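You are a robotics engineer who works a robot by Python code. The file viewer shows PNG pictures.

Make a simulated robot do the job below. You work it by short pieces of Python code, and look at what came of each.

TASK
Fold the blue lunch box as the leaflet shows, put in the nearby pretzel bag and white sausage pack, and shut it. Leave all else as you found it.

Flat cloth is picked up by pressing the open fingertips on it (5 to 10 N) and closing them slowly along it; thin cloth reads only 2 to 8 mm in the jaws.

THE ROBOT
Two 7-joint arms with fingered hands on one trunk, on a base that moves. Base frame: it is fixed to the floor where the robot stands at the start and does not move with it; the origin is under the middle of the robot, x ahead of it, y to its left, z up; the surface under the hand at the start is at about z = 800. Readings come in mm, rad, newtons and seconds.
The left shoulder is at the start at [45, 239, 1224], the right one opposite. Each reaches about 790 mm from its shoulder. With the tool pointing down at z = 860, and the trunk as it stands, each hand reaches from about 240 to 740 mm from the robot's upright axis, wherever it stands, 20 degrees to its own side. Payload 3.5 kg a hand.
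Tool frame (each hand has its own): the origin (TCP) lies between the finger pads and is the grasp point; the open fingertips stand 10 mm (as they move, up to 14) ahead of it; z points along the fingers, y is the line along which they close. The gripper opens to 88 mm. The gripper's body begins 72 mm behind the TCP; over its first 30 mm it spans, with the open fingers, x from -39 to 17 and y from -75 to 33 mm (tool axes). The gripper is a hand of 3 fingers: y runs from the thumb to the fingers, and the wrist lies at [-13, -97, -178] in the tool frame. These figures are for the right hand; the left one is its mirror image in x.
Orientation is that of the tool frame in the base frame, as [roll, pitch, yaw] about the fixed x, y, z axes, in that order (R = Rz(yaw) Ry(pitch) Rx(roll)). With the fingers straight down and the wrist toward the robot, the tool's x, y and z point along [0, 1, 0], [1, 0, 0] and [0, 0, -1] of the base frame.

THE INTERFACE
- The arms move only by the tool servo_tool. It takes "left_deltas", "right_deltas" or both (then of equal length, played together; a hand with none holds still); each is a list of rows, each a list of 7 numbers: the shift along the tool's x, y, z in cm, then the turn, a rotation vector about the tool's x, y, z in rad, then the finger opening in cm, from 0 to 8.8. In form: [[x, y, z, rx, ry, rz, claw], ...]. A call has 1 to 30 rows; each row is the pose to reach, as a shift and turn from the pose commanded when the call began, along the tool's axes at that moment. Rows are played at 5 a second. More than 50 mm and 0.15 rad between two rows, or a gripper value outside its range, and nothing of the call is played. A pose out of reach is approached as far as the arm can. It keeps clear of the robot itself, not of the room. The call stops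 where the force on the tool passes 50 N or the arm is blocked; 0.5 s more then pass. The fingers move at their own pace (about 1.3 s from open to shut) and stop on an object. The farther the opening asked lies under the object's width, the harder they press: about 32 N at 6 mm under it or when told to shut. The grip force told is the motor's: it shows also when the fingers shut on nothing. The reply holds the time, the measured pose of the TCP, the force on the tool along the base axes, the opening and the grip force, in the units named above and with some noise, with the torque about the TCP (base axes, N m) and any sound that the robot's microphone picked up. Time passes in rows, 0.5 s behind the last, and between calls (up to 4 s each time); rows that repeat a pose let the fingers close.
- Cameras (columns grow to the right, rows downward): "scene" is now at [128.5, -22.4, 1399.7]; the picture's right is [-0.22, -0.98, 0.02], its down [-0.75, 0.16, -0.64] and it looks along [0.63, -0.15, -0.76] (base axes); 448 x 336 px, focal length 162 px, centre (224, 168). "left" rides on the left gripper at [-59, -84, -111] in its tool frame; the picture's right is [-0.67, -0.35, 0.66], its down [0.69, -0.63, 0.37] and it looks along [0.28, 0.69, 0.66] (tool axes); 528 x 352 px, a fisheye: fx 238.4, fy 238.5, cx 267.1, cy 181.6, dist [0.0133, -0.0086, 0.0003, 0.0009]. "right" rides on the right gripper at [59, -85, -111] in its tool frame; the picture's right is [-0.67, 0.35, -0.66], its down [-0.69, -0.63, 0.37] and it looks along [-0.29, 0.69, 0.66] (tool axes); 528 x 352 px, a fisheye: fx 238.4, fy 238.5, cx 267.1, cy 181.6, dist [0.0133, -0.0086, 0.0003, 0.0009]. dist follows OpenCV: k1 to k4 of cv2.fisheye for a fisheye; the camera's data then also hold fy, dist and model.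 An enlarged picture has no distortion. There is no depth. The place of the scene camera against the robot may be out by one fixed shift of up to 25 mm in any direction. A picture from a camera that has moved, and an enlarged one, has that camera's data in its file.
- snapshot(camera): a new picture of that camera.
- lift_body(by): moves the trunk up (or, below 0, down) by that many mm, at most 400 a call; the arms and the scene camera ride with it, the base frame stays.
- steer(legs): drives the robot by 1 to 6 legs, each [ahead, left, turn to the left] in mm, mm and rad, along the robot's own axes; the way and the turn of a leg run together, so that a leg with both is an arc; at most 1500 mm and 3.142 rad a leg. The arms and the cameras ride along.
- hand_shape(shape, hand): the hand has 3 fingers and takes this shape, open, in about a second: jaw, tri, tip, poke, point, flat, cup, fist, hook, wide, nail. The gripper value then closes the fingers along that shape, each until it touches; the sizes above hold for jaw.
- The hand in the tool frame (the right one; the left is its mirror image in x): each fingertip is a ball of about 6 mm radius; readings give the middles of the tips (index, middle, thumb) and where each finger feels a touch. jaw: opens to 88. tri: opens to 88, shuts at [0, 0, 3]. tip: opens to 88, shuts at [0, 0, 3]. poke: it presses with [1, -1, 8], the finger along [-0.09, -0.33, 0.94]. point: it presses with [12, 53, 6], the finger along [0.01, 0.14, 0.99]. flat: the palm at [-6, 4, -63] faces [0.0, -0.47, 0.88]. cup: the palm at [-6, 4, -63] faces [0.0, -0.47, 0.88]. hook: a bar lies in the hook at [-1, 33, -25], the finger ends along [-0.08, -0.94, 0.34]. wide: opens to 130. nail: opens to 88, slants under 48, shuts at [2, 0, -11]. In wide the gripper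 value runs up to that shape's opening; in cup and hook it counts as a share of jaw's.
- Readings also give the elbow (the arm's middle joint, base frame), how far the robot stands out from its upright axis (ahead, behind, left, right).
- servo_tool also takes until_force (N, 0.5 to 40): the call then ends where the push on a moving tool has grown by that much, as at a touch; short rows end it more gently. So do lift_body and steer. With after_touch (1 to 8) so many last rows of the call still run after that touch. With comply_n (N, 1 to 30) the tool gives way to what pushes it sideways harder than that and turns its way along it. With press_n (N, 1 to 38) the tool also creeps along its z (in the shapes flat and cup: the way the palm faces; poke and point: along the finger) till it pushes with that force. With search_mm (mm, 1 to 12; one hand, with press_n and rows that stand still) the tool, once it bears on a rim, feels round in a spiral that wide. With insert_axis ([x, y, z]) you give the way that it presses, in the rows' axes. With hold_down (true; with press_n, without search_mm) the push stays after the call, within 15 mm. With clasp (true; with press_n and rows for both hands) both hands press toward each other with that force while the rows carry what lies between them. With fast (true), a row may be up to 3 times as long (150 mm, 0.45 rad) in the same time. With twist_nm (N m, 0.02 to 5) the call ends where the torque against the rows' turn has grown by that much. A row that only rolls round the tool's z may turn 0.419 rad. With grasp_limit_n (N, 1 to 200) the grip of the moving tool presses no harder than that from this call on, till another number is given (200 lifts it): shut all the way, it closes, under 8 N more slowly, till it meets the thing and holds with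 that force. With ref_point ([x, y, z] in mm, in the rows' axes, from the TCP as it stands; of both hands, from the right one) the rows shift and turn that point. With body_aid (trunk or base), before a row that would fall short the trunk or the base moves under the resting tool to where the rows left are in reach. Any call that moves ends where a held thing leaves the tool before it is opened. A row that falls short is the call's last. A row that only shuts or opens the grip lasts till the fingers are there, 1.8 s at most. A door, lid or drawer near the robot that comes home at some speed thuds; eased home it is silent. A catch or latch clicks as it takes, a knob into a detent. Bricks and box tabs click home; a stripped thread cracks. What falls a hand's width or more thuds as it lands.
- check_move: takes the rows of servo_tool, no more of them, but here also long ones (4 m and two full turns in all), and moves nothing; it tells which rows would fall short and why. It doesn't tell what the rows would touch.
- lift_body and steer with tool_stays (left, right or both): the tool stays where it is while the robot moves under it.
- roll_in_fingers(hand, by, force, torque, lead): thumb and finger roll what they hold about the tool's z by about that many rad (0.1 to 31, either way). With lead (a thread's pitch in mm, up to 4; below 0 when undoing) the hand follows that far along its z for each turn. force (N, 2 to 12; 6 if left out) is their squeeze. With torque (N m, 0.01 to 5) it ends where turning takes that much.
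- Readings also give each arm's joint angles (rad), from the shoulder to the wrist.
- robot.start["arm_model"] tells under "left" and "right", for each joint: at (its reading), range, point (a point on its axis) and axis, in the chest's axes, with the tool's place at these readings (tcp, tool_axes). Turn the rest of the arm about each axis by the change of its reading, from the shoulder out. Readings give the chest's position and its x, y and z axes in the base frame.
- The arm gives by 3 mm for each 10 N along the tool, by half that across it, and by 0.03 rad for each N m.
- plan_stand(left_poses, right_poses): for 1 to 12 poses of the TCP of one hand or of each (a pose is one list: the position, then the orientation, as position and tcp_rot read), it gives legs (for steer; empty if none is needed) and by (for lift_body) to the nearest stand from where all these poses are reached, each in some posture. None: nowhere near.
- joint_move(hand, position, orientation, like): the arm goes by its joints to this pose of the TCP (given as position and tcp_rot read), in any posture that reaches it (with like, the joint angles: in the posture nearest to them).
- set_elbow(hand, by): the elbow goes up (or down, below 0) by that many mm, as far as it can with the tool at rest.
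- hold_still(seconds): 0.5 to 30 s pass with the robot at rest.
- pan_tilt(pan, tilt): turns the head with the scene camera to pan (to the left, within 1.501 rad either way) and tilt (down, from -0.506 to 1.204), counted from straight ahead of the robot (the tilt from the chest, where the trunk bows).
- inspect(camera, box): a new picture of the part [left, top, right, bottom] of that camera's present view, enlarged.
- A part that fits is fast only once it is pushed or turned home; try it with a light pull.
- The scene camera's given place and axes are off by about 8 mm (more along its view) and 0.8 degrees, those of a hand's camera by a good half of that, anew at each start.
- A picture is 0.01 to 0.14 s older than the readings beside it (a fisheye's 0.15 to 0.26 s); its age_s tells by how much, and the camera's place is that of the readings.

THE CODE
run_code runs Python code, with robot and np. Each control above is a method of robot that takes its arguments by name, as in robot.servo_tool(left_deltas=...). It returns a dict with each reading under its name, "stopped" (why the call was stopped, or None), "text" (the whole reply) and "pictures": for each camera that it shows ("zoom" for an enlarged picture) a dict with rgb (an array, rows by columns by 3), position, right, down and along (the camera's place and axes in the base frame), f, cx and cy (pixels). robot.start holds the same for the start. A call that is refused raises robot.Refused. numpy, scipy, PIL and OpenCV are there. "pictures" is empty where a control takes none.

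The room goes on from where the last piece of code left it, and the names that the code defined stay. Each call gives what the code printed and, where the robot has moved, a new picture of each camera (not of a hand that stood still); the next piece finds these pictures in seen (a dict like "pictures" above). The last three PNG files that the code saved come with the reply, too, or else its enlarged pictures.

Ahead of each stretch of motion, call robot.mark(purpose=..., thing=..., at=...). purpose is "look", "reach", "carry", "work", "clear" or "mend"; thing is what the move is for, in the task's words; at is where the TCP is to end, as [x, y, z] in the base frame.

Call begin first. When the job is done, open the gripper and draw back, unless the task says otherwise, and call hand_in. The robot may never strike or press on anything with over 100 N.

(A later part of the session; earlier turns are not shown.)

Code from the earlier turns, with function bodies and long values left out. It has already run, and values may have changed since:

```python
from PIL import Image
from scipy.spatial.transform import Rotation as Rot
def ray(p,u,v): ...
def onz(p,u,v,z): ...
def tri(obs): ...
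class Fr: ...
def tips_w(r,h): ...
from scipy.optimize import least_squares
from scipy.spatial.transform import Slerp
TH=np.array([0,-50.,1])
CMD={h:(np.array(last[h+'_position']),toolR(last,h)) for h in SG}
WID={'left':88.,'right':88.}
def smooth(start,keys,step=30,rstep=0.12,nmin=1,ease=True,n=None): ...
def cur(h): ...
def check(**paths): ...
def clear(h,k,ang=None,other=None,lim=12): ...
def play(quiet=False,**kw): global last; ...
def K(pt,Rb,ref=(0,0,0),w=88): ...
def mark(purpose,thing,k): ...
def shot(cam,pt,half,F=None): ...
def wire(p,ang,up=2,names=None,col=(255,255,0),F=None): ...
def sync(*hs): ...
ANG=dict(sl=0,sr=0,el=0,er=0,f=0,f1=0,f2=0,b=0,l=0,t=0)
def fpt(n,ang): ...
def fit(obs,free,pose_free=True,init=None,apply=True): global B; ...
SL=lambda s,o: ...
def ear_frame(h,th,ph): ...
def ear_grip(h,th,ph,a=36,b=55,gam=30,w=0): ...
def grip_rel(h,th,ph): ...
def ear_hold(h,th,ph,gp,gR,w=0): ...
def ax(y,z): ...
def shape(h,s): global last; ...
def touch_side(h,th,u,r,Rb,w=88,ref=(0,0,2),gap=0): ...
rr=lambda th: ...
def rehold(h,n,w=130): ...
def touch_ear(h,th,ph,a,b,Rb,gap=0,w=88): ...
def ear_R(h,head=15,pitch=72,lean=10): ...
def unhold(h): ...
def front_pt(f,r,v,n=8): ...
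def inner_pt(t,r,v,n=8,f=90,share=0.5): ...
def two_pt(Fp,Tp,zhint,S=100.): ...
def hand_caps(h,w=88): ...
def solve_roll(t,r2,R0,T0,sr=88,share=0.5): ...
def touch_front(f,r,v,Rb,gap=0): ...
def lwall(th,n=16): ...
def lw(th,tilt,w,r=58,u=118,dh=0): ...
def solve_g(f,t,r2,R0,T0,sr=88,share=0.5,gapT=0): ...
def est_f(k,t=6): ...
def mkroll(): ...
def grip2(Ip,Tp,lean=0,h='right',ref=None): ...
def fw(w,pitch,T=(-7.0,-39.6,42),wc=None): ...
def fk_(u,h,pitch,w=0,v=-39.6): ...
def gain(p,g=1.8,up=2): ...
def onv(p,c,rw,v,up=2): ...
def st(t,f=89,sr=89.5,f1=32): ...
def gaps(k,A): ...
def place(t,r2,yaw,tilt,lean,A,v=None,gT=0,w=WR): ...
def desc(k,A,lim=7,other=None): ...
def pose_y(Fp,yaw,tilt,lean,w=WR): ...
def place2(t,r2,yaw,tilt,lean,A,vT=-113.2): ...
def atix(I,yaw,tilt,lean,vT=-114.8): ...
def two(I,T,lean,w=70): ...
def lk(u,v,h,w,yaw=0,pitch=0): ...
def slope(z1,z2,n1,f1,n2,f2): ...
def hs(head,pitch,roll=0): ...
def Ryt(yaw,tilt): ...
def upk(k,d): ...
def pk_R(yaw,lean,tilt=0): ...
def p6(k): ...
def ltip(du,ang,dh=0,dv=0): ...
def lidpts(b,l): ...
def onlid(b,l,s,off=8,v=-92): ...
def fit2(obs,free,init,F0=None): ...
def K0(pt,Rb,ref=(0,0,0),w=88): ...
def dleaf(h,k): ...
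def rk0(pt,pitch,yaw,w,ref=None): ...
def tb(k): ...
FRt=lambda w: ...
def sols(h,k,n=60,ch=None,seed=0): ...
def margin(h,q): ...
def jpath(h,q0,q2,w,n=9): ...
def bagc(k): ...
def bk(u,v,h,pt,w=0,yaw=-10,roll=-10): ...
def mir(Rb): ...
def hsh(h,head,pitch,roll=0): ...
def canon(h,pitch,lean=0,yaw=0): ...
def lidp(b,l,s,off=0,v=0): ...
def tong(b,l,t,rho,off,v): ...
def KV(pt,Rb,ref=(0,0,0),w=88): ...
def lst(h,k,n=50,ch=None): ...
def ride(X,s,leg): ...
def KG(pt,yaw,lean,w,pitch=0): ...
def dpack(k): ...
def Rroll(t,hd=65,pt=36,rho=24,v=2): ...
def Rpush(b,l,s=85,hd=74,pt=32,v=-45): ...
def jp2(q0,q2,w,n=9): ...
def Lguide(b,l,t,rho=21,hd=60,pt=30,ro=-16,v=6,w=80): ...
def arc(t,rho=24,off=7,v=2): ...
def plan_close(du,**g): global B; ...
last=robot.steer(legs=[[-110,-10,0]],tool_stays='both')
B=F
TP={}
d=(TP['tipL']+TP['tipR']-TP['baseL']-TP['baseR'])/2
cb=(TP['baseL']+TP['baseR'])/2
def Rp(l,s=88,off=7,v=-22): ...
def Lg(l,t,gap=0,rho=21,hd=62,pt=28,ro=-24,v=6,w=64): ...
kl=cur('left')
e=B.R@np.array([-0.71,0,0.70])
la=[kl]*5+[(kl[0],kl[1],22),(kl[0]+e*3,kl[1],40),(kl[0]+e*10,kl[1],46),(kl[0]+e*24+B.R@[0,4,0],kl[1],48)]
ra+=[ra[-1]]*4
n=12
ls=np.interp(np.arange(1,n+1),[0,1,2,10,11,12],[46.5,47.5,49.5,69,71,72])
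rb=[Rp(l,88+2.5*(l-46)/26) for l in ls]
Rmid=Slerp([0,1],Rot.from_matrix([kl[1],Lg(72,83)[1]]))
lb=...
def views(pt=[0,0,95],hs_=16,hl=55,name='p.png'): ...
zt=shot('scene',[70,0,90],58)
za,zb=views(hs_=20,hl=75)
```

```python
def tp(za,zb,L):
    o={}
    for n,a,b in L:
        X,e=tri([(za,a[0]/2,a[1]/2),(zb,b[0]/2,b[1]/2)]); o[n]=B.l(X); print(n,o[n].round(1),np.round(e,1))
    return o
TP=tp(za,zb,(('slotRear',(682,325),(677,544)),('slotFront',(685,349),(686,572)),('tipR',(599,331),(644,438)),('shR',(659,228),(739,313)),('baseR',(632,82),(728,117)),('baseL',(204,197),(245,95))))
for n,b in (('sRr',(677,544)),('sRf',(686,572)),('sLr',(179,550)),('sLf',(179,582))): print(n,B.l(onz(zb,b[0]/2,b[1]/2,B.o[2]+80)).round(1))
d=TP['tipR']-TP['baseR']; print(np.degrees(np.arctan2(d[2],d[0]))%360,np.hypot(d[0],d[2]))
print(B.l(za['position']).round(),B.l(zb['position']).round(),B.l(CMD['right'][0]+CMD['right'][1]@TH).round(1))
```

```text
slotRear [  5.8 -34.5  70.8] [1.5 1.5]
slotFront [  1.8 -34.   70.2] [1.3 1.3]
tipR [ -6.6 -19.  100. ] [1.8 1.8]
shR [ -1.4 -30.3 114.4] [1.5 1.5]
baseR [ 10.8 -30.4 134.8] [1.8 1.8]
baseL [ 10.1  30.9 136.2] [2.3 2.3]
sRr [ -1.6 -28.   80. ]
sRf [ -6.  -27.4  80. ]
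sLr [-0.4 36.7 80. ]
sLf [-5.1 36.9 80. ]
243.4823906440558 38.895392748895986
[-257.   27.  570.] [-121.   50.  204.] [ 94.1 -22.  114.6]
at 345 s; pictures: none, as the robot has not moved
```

```python
SL={'sRr':(4.7,-32.6,80),'sRf':(0.4,-32.6,79.4),'sLr':(4.7,32.6,80),'sLf':(0.4,32.6,79.4)}
TG={'baseL':(0,30.2),'baseR':(0,-30.2),'shL':(23.3,30.2),'shR':(23.3,-30.2),'tipL':(36.5,18.3),'tipR':(36.5,-18.3)}
def tfit(obsL,obsS,za,zb,x0=(10,135,245)):
    def mk(x): return Fr(B.o+B.R@[x[0],x[1],0],B.yaw+np.radians(x[2]))
    def pt(n,x):
        if n in SL: return np.array(SL[n],float)
        r,v=TG[n]; c=np.radians(x[5]); return np.array([x[3]+r*np.cos(c),v+x[6],x[4]+r*np.sin(c)])
    def f(x):
        F=mk(x); o=[]
        for p,ob,sh in ((zb,obsL,np.array([0,0,x[10]])),(za,obsS,x[7:10])):
            for n,(c,rw) in ob.items():
                e=F.w(pt(n,x))-(p['position']+sh); o+=list((e/np.linalg.norm(e)-ray(p,c/2,rw/2))*np.linalg.norm(e))
        return np.concatenate([o,x[7:10]*0.02,[x[10]*0.1,x[6]*0.05]])
    s=least_squares(f,np.array([0,0,0,*x0,0,0,0,0,0],float)); x=s.x; n=len(obsL)+len(obsS)
    cov=np.linalg.inv(s.jac.T@s.jac)*0.15**2; c=np.radians(x[5]); g=np.zeros(11); g[3]=1; g[5]=-36.5*np.sin(c)*np.pi/180
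    print('res',np.linalg.norm(s.fun[:3*n].reshape(-1,3),axis=1).round(2)); print('box shift',x[:3].round(1),'crease',x[3:5].round(1),'dir',x[5].round(1),'dv',x[6].round(1),'scene off',x[7:10].round(1),'dz',x[10].round(1))
    print('tip outer',pt('tipR',x)[[0,2]].round(1),'+-',np.sqrt(g@cov@g).round(2),'| crease to hinge',np.hypot(178-x[3],x[4]-80).round(1)); return mk(x),x
oL={'sRr':(677,544),'sRf':(686,572),'sLr':(179,550),'sLf':(179,582),'tipR':(644,438),'shR':(739,313),'baseR':(728,117),'baseL':(245,95)}
oS={'sRr':(682,325),'sRf':(685,349),'tipR':(599,331),'shR':(659,228),'baseR':(632,82),'baseL':(204,197)}
F,x=tfit(oL,oS,za,zb)
print('L tips',F.l(tips_w(last,'left')).round(1),'R',F.l(tips_w(last,'right')).round(1))
```

```text
res [0.22 0.21 0.2  0.18 0.41 0.37 0.06 0.56 0.54 0.33 0.21 0.42 0.1  0.01]
box shift [-4.3  3.9 -1. ] crease [ 11.9 139. ] dir 237.8 dv 0.2 scene off [-1.   5.7  3.6] dz 1.3
tip outer [ -7.5 108.2] +- 0.27 | crease to hinge 176.3
L tips [[ 58.8  17.5 149.9]
 [ 61.4  26.  138.9]
 [ -8.6   1.  121.1]] R [[198.4 -27.5 117.3]
 [199.4 -36.  106.8]
 [ 94.9 -28.  116.5]]
at 345 s; pictures: none, as the robot has not moved
```

```python
B=F
def sh(h,d,w=None): return (CMD[h][0]+B.R@np.array(d,float),CMD[h][1],WID[h] if w is None else w)
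rp=smooth(cur('right'),[sh('right',[-2.0,0,-5.0]),sh('right',[-3.7,0,-10.1])],n=5)
lp=smooth(cur('left'),[sh('left',[2.5,1,-10]),sh('left',[6.6,2,-21.0])],n=5)
mark('work','tongue of the blue lunch box (into its slot)',lp[-1])
play(left=lp,right=rp)
za,zb=views([3,-8,92],16,62)
```

```text
t 346.5 stopped: None
  | left_touch: [-, -, [0.6, -34.5, 4.8]]
  | right_touch: [-, -, [-4.8, -56.5, 0.9]]
  | left joints allow a turn about the tool's z of: [4.887, -1.047]
  | right joints allow a turn about the tool's z of: [2.094, -1.571]
  left tcp [ 31.48  15.42 111.13] F [-0.31  0.05  0.9 ] w 63.2 g 0.1 tips [[65.1, 20.5, 125.8], [67.7, 29.0, 114.8], [-3.9, 2.8, 96.3]]
  right tcp [146.09 -28.81 105.93] F [ 0.68 -1.    1.5 ] w 85.8 g 0.1 tips [[195.3, -26.8, 107.9], [196.3, -35.4, 97.4], [91.9, -26.6, 106.1]]
at 346 s; pictures: scene, right, left, p.png
```

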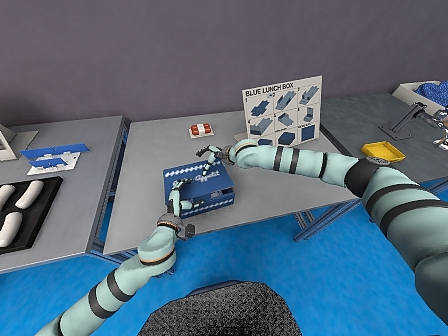

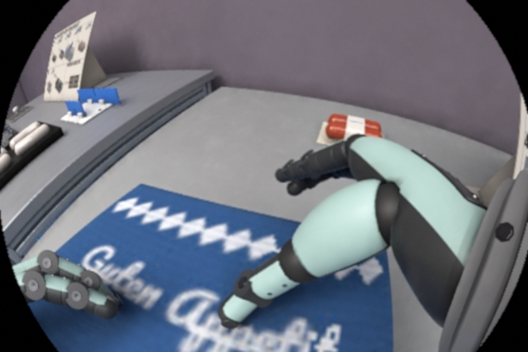

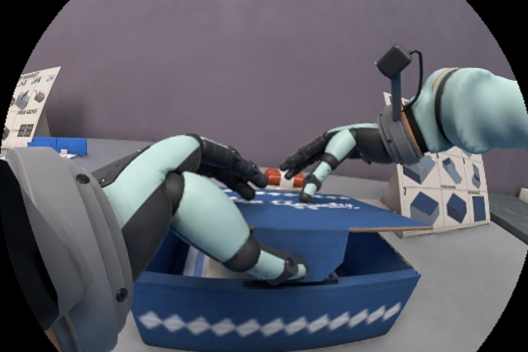

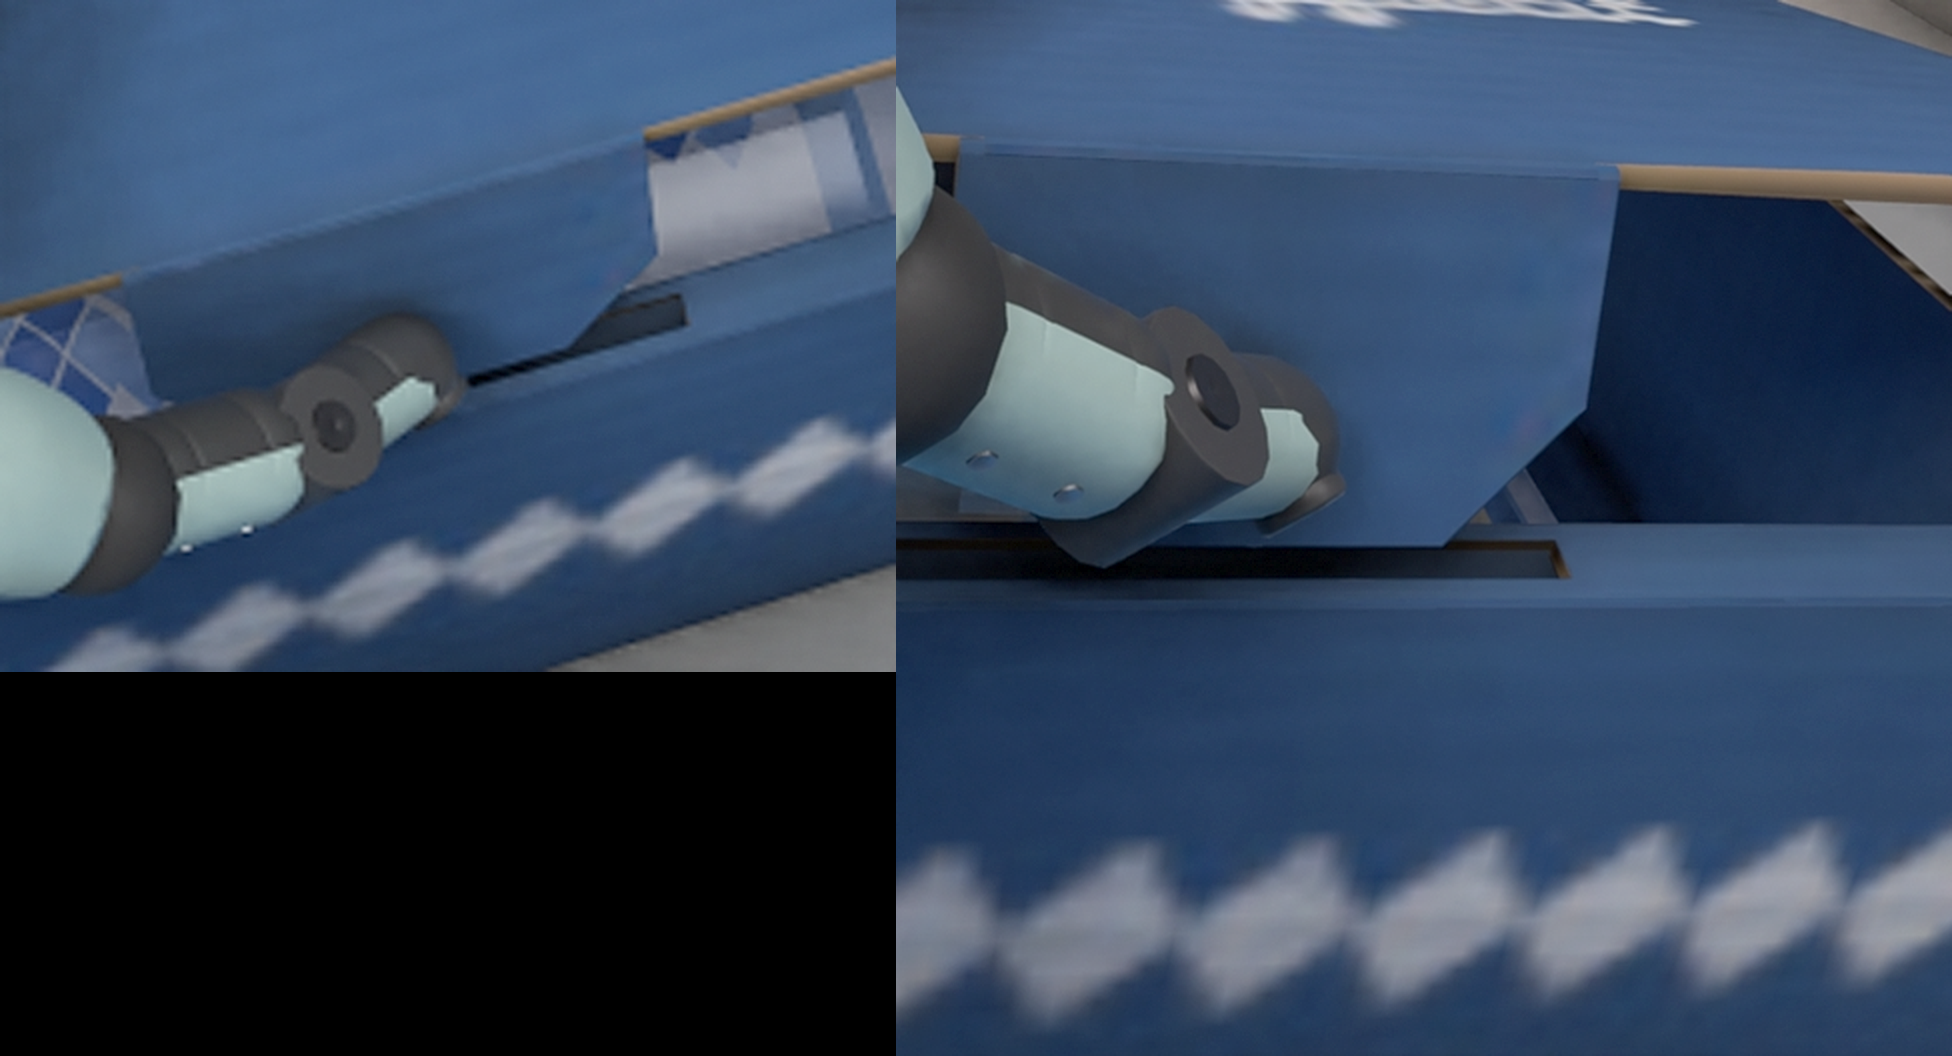

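```python
oL={'sRr':(662,541),'sRf':(676,578),'tipR':(549,547),'shR':(691,409),'baseR':(722,172),'baseL':(64,140)}
oS={'sRr':(684,293),'sRf':(689,323),'tipR':(572,347),'shR':(658,256),'baseR':(644,131),'baseL':(122,276)}
F,x=tfit(oL,oS,za,zb,(6,118,262))
print('L tips',F.l(tips_w(last,'left')).round(1),'R',F.l(tips_w(last,'right')).round(1))
# plain two-ray estimate of the tip against the slot's front edge
def rel(p,c_tip,c_edge):
    o=B.l(p['position']); d1=B.R.T@ray(p,c_tip[0]/2,c_tip[1]/2); X=B.l(onz(p,c_edge[0]/2,c_edge[1]/2,B.o[2]+79.4)); Y=o+d1*(79.4-o[2])/d1[2]; return Y[0]-X[0],d1[0]/-d1[2]
(a1,k1),(a2,k2)=rel(zb,(549,547),(560,578)),rel(za,(572,347),(574,356)); dh=(a1-a2)/(k1-k2); print(a1,k1,a2,k2,'above',dh,'behind the front edge',a1-k1*dh)
```

```text
res [0.19 0.2  0.37 0.28 0.43 0.37 0.33 0.34 0.33 0.16 0.15 0.21]
box shift [ 3.6 -0.3  0.1] crease [  4.2 121.4] dir 261.0 dv 0.9 scene off [0.2 6.  8.1] dz 3.7
tip outer [-1.5 85.4] +- 0.25 | crease to hinge 178.7
L tips [[ 61.6  20.8 125.8]
 [ 64.1  29.2 114.8]
 [ -7.4   3.2  96.3]] R [[191.7 -26.8 107.9]
 [192.7 -35.3  97.4]
 [ 88.3 -26.4 106.1]]
3.854257657636704 1.100754222618389 1.220224328158438 0.5207803083572391 above 4.541641037138468 behind the front edge -1.1449728916104247
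at 346 s; pictures: none, as the robot has not moved
```

```python
rp=[sh('right',[-0.15,0,-0.6]),sh('right',[-0.4,0,-1.6]),sh('right',[-0.8,0,-3.4]),sh('right',[-1.2,0,-5.6])]
lp=[sh('left',[1.5,0,-0.8]),sh('left',[2.1,0,-2.5]),sh('left',[2.1,0,-5.5]),sh('left',[2.0,0,-8])]
play(left=lp,right=rp)
za,zb=views([3,0,88],16,75)
```

```text
t 347.7 stopped: None
  | left_touch: [-, [10.9, 37.1, 7.7], [-0.3, -30.9, 4.7]]
  | right_touch: [-, -, [-2.1, -58.8, -0.4]]
  | left joints allow a turn about the tool's z of: [4.712, -1.047]
  | right joints allow a turn about the tool's z of: [2.094, -1.571]
  left tcp [ 31.48  15.42 105.63] F [-1.58  0.34  2.3 ] w 61.4 g 10.2 tips [[60.0, 19.4, 119.4], [67.4, 28.7, 110.1], [-0.2, 3.6, 92.6]]
  right tcp [144.91 -30.23 103.43] F [ 3.39 -1.46  5.4 ] w 109.1 g 0.1 tips [[194.1, -28.1, 105.0], [195.1, -36.6, 94.5], [90.8, -27.6, 106.3]]
at 348 s; pictures: scene, right, left, p.png
```

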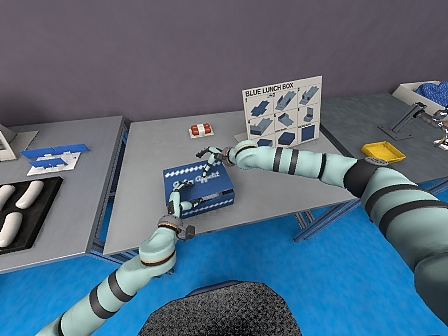

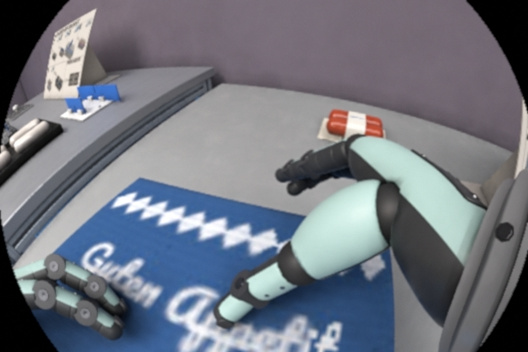

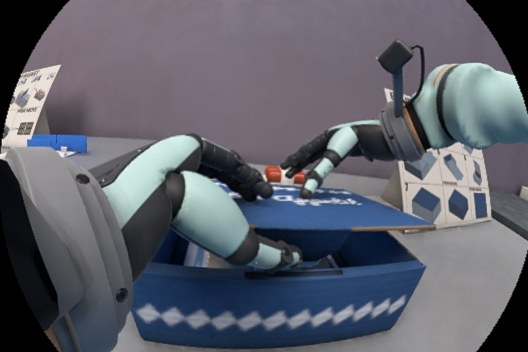

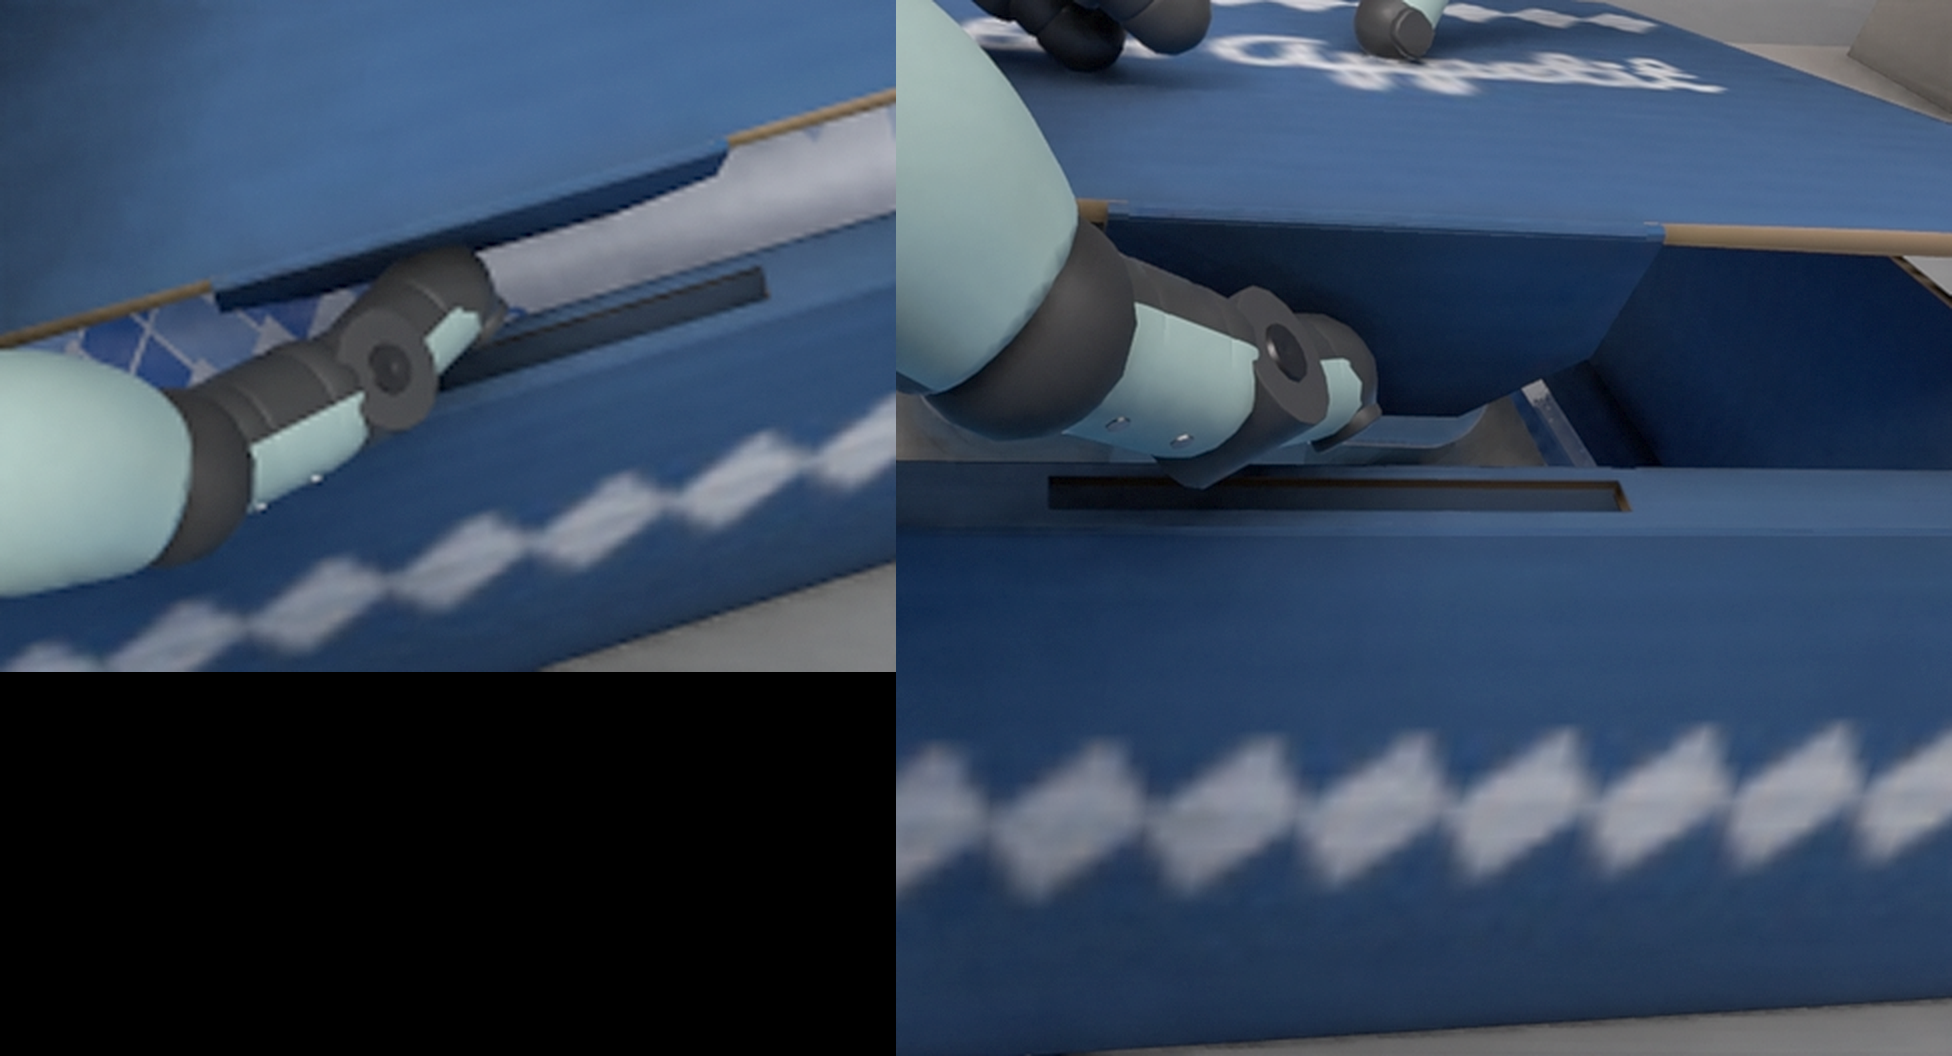

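```python
def Lth(p,hd=62,pt=28,ro=-37,w=74): return K(p,hsh('left',hd,pt,ro),(0,-w/2-6,1),w)
print(B.l(CMD['left'][0]+CMD['left'][1]@[0,-38,1]).round(1),B.l(CMD['right'][0]+CMD['right'][1]@TH).round(1))
k1=Lth([-2.5,3,95],ro=-27,w=70); k2=Lth([-6.5,3,100])
print(clear('left',k2,{**ANG,'l':76.5,'t':85},other=cur('right'),lim=25),'|',clear('left',Lth([-2,3,90]),{**ANG,'l':80,'t':96},other=cur('right'),lim=25))
lp=[k1]+smooth(k1,[k2],n=4,ease=False)
rp=[sh('right',[0.6,0,3.5]),sh('right',[1.2,0,6.2])]; rp+=[rp[-1]]*3
r=check(left=lp,right=rp)
if 'every row is in reach' in r['text']:
    mark('mend','tongue of the blue lunch box (bring it back over its slot)',lp[-1])
    play(left=lp,right=rp)
    za,zb=views([3,0,92],16,78)
```

```text
[-0.8  3.9 93.5] [ 93.9 -24.3  98.9]
front:thD 16, strip:thD 16, inner:thD 18, lid:mcp 8, tongue:thD -1, hand:miD 25 | front:thD 5, strip:thD 5, inner:thD 7, lid:mcp 2, tongue:thD -2, hand:miD 17
every row is in reach
left fingertips at the last pose, as now bent (base frame): [[515.0, -171.0, 938.0], [528.0, -163.0, 932.0], [472.0, -167.0, 907.0]]
right fingertips at the last pose, as now bent (base frame): [[651.0, -228.0, 911.0], [650.0, -237.0, 900.0], [548.0, -211.0, 910.0]]
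t 349.5 stopped: None
  | left_touch: [-, -, [3.9, -40.8, 6.0]]
  | right_touch: [-, -, [-5.4, -56.4, 0.4]]
  | left joints allow a turn about the tool's z of: [4.538, -1.222]
  | right joints allow a turn about the tool's z of: [2.094, -1.571]
  left tcp [ 29.68   9.24 118.93] F [-0.41  0.03  0.3 ] w 75.2 g 0.0 tips [[66.3, 8.5, 143.5], [71.1, 17.7, 132.8], [-6.1, 2.0, 95.3]]
  right tcp [145.96 -28.63 105.53] F [0.44 0.38 1.7 ] w 85.6 g 0.1 tips [[195.2, -26.6, 107.3], [196.2, -35.2, 96.9], [92.3, -27.7, 106.5]]
at 350 s; pictures: scene, right, left, p.png
```

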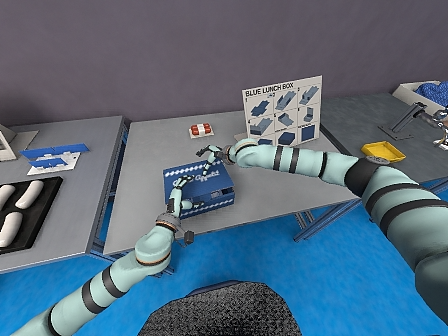

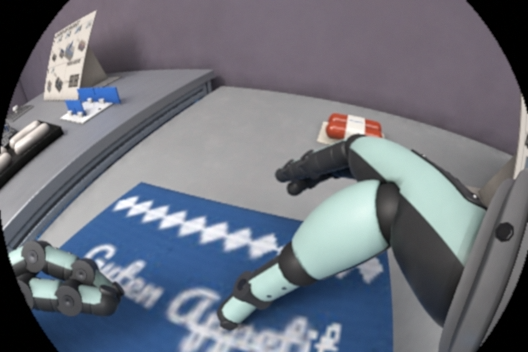

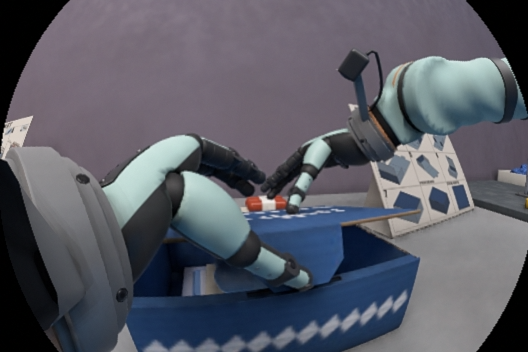

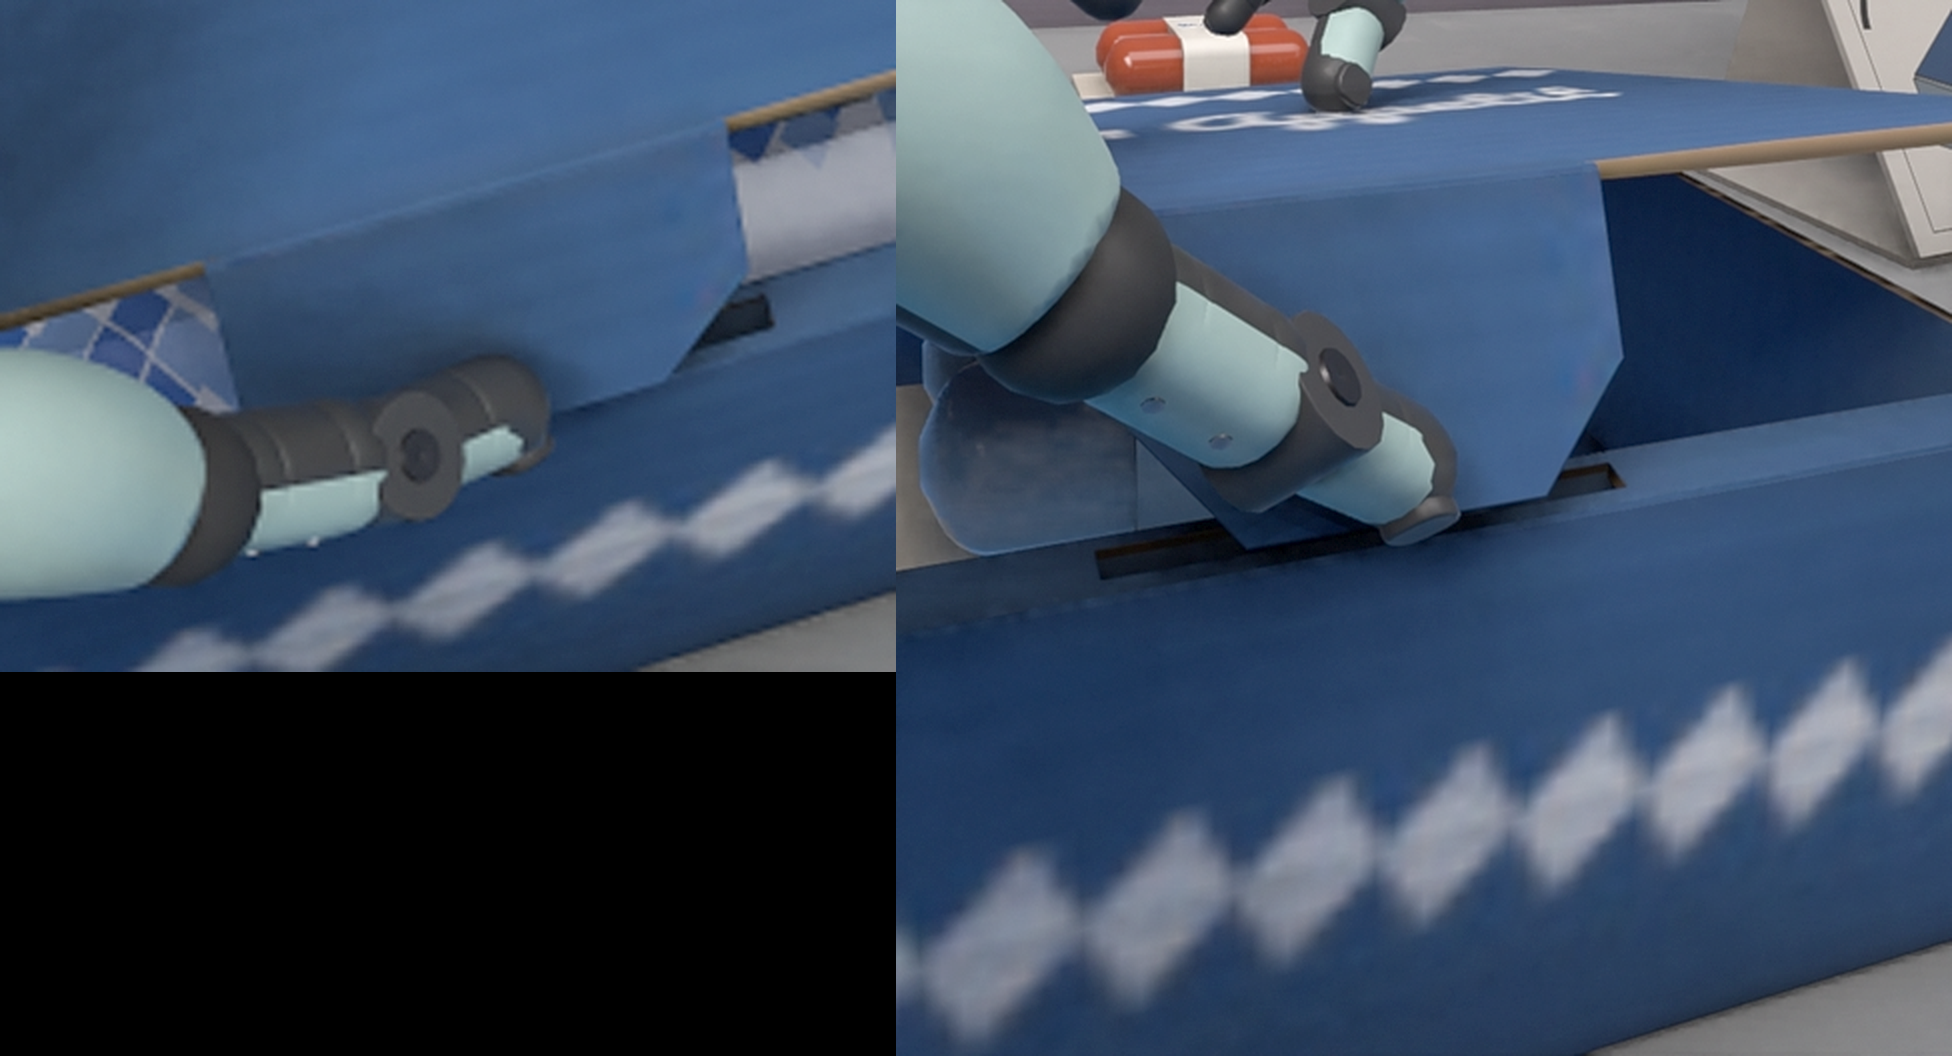

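```python
oL={'sRr':(714,464),'sRf':(728,487),'sLr':(199,550),'sLf':(204,579),'tipL':(351,550),'tipR':(651,496),'shR':(727,357),'baseR':(698,165)}
oS={'sRr':(769,294),'sRf':(774,325),'tipR':(664,383),'shR':(749,276),'baseR':(727,121),'baseL':(205,264)}
F,x=tfit(oL,oS,za,zb,(6,120,258))
print('L tips',F.l(tips_w(last,'left')).round(1),'R',F.l(tips_w(last,'right')).round(1),last['left_fingertips'])
(a1,k1),(a2,k2)=rel(zb,(651,496),(656,500)),rel(za,(664,383),(657,360)); dh=(a1-a2)/(k1-k2); print(a1,k1,a2,k2,'above',dh,'behind the front edge',a1-k1*dh)
```

```text
res [0.32 0.35 0.17 0.34 0.64 0.22 0.48 0.28 0.56 0.13 0.47 0.37 0.21 0.16]
box shift [ 0.7 -0.3 -0.4] crease [  6.3 119.2] dir 250.3 dv 0.3 scene off [-0.8  5.5  3.9] dz 0.1
tip outer [-6.  84.9] +- 0.24 | crease to hinge 176.1
L tips [[ 65.5   9.3 143.5]
 [ 70.3  18.4 132.8]
 [ -6.8   2.3  95.3]] R [[194.6 -25.1 107.3]
 [195.6 -33.6  96.9]
 [ 91.8 -26.8 106.5]] [[-5.3, 43.6, 3.9], [9.6, 43.3, 3.9], [0.0, -43.4, 2.1]]
0.8748630193821129 1.346789346815122 -3.1686356942648546 0.5108170247652412 above 4.8368810868426095 behind the front edge -5.6393969001890625
at 350 s; pictures: none, as the robot has not moved
```

```python
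B=F
lp=[sh('left',[2,0,0.8]),sh('left',[4,0,1.5]),sh('left',[5.4,0,2.0])]
rp=[sh('right',[-0.1,0,-0.2]),sh('right',[-0.2,0,-0.4]),sh('right',[-0.3,0,-0.7])]
mark('work','tongue of the blue lunch box (into its slot)',lp[-1])
play(left=lp,right=rp)
za,zb=views([3,0,92],16,72)
```

```text
t 350.6 stopped: None
  | left_touch: [-, -, [2.4, -40.0, 5.2]]
  | right_touch: [-, -, [-5.4, -58.0, 1.1]]
  | left joints allow a turn about the tool's z of: [4.712, -1.222]
  | right joints allow a turn about the tool's z of: [2.094, -1.571]
  left tcp [ 32.03   9.15 120.63] F [-0.38  0.44  0.1 ] w 77.2 g 0.1 tips [[68.6, 8.6, 145.2], [73.4, 17.8, 134.5], [-3.5, 1.5, 95.8]]
  right tcp [142.71 -28.28 106.33] F [ 0.99 -0.44  0.6 ] w 85.6 g 0.1 tips [[191.9, -25.9, 108.1], [193.0, -34.4, 97.7], [87.4, -28.5, 107.0]]
at 351 s; pictures: scene, left, p.png
```

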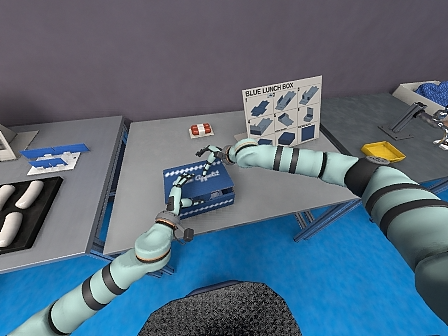

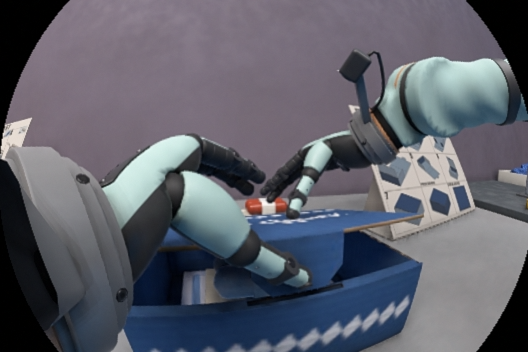

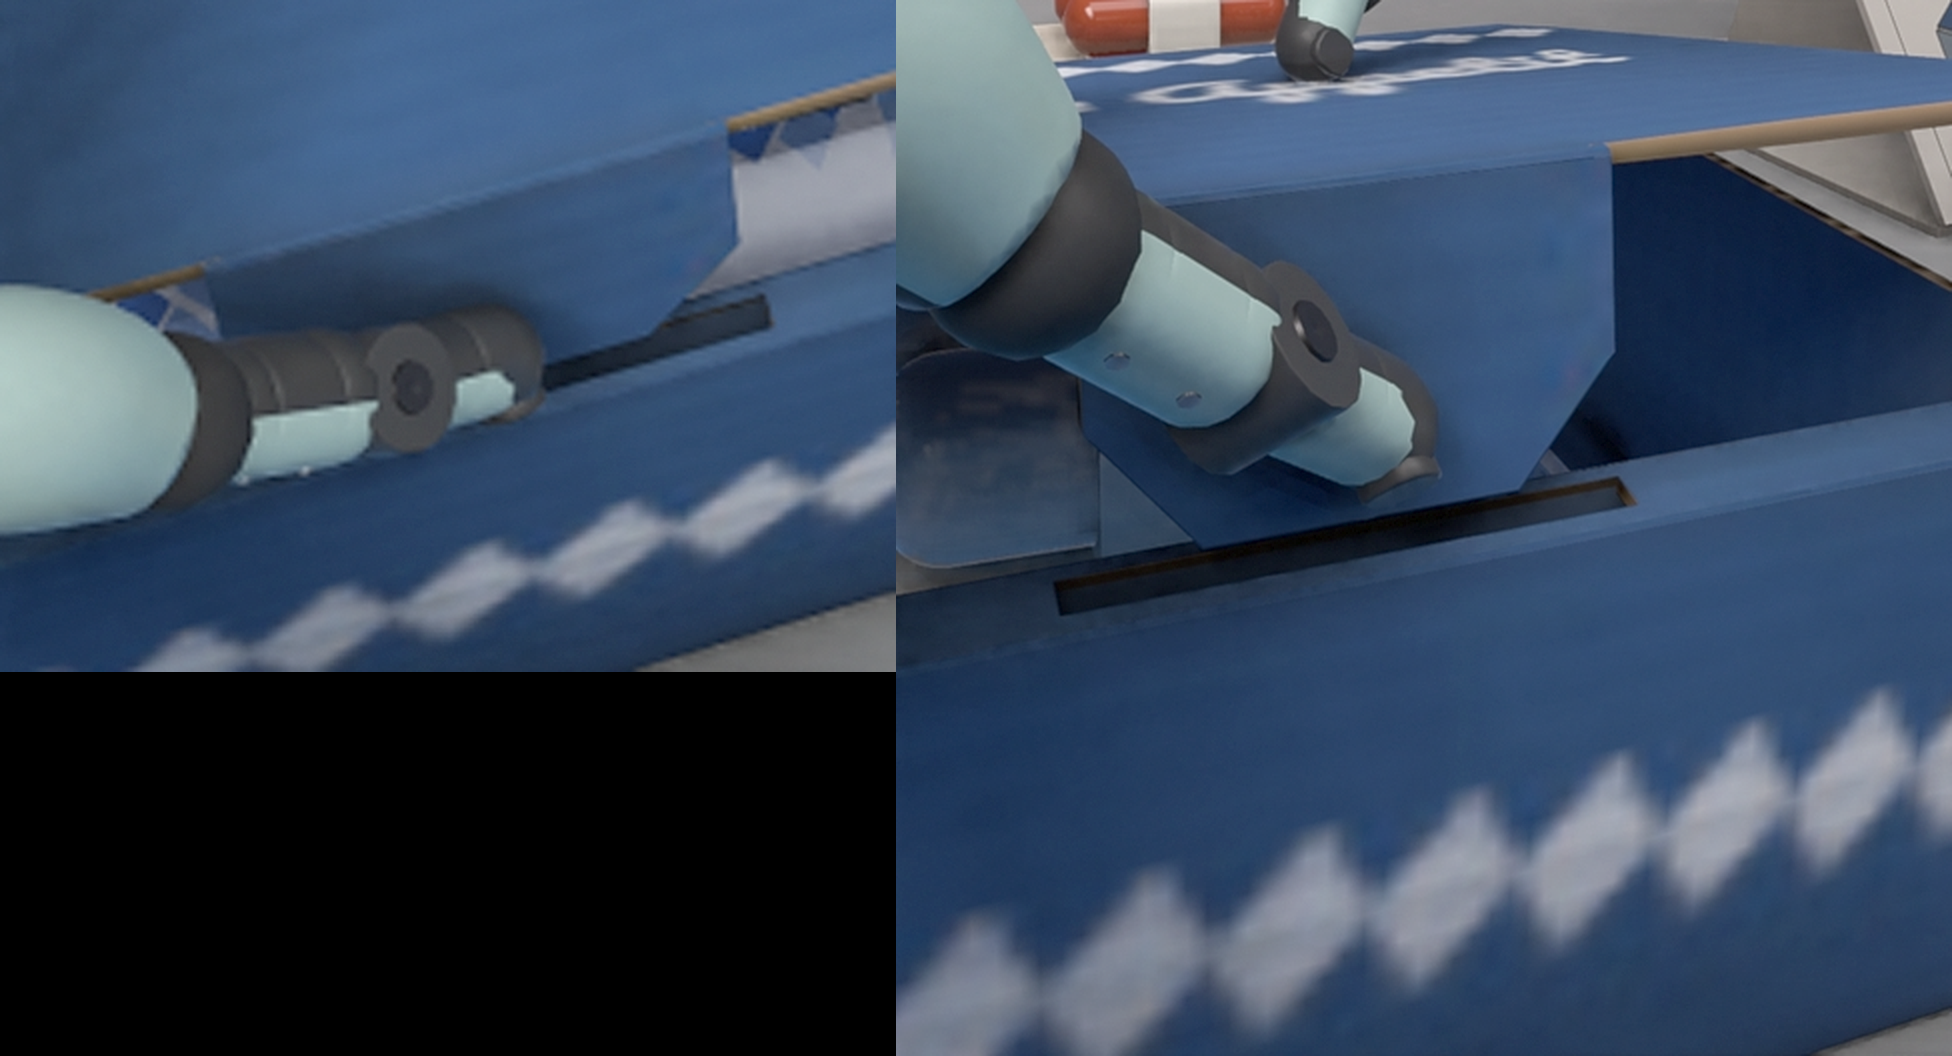

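```python
oL={'sRr':(725,477),'sRf':(740,504),'sLr':(159,582),'sLf':(165,615),'tipL':(304,550),'tipR':(623,492),'shR':(719,352),'baseR':(712,146),'shL':(186,433)}
oS={'sRr':(768,294),'sRf':(773,325),'tipR':(648,336),'shR':(738,244),'baseR':(728,122),'baseL':(205,265)}
F,x=tfit(oL,oS,za,zb,(6,120,262))
(a1,k1),(a2,k2)=rel(zb,(623,492),(636,524)),rel(za,(648,336),(654,361)); dh=(a1-a2)/(k1-k2); print(a1,k1,a2,k2,'above',dh,'behind the front edge',a1-k1*dh)
```

```text
res [0.27 0.49 0.19 0.27 0.34 0.45 0.24 0.07 0.62 0.61 0.09 0.56 0.37 0.19 0.19]
box shift [0.3 0.7 0.1] crease [  5.9 119.7] dir 262.8 dv 0.2 scene off [-0.2  5.9  3.6] dz 1.3
tip outer [ 1.3 83.5] +- 0.23 | crease to hinge 176.6
5.317412906402521 1.3032159462365522 3.4115237270186998 0.5249125846927363 above 2.448774184404606 behind the front edge 2.1261313405540307
at 351 s; pictures: none, as the robot has not moved
```

```python
rp=[sh('right',[-0.3,0,-1.3]),sh('right',[-0.6,0,-2.8]),sh('right',[-1.0,0,-4.6]),sh('right',[-1.3,0,-6.6])]
lp=[sh('left',[-0.2,0,-2.2]),sh('left',[-0.4,0,-4.5]),sh('left',[-0.6,0,-5.5]),sh('left',[-1.0,0,-5.5])]
play(left=lp,right=rp)
za,zb=views([3,0,88],16,72)
```

```text
t 351.9 stopped: None
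  | left_touch: [-, -, [2.2, -38.2, 5.1]]
  | right_touch: [-, -, [-1.7, -60.3, -1.2]]
  | left joints allow a turn about the tool's z of: [4.538, -1.222]
  | right joints allow a turn about the tool's z of: [2.094, -1.571]
  left tcp [ 32.54  10.26 116.63] F [-0.77 -0.24  0.  ] w 74.8 g 0.0 tips [[69.1, 9.8, 141.2], [73.9, 18.9, 130.5], [-2.4, 2.5, 92.8]]
  right tcp [144.11 -28.75 100.43] F [ 2.91 -2.13  6.3 ] w 108.8 g 0.0 tips [[193.3, -26.2, 101.8], [194.3, -34.8, 91.3], [89.2, -26.5, 104.6]]
at 352 s; pictures: scene, right, left, p.png
```

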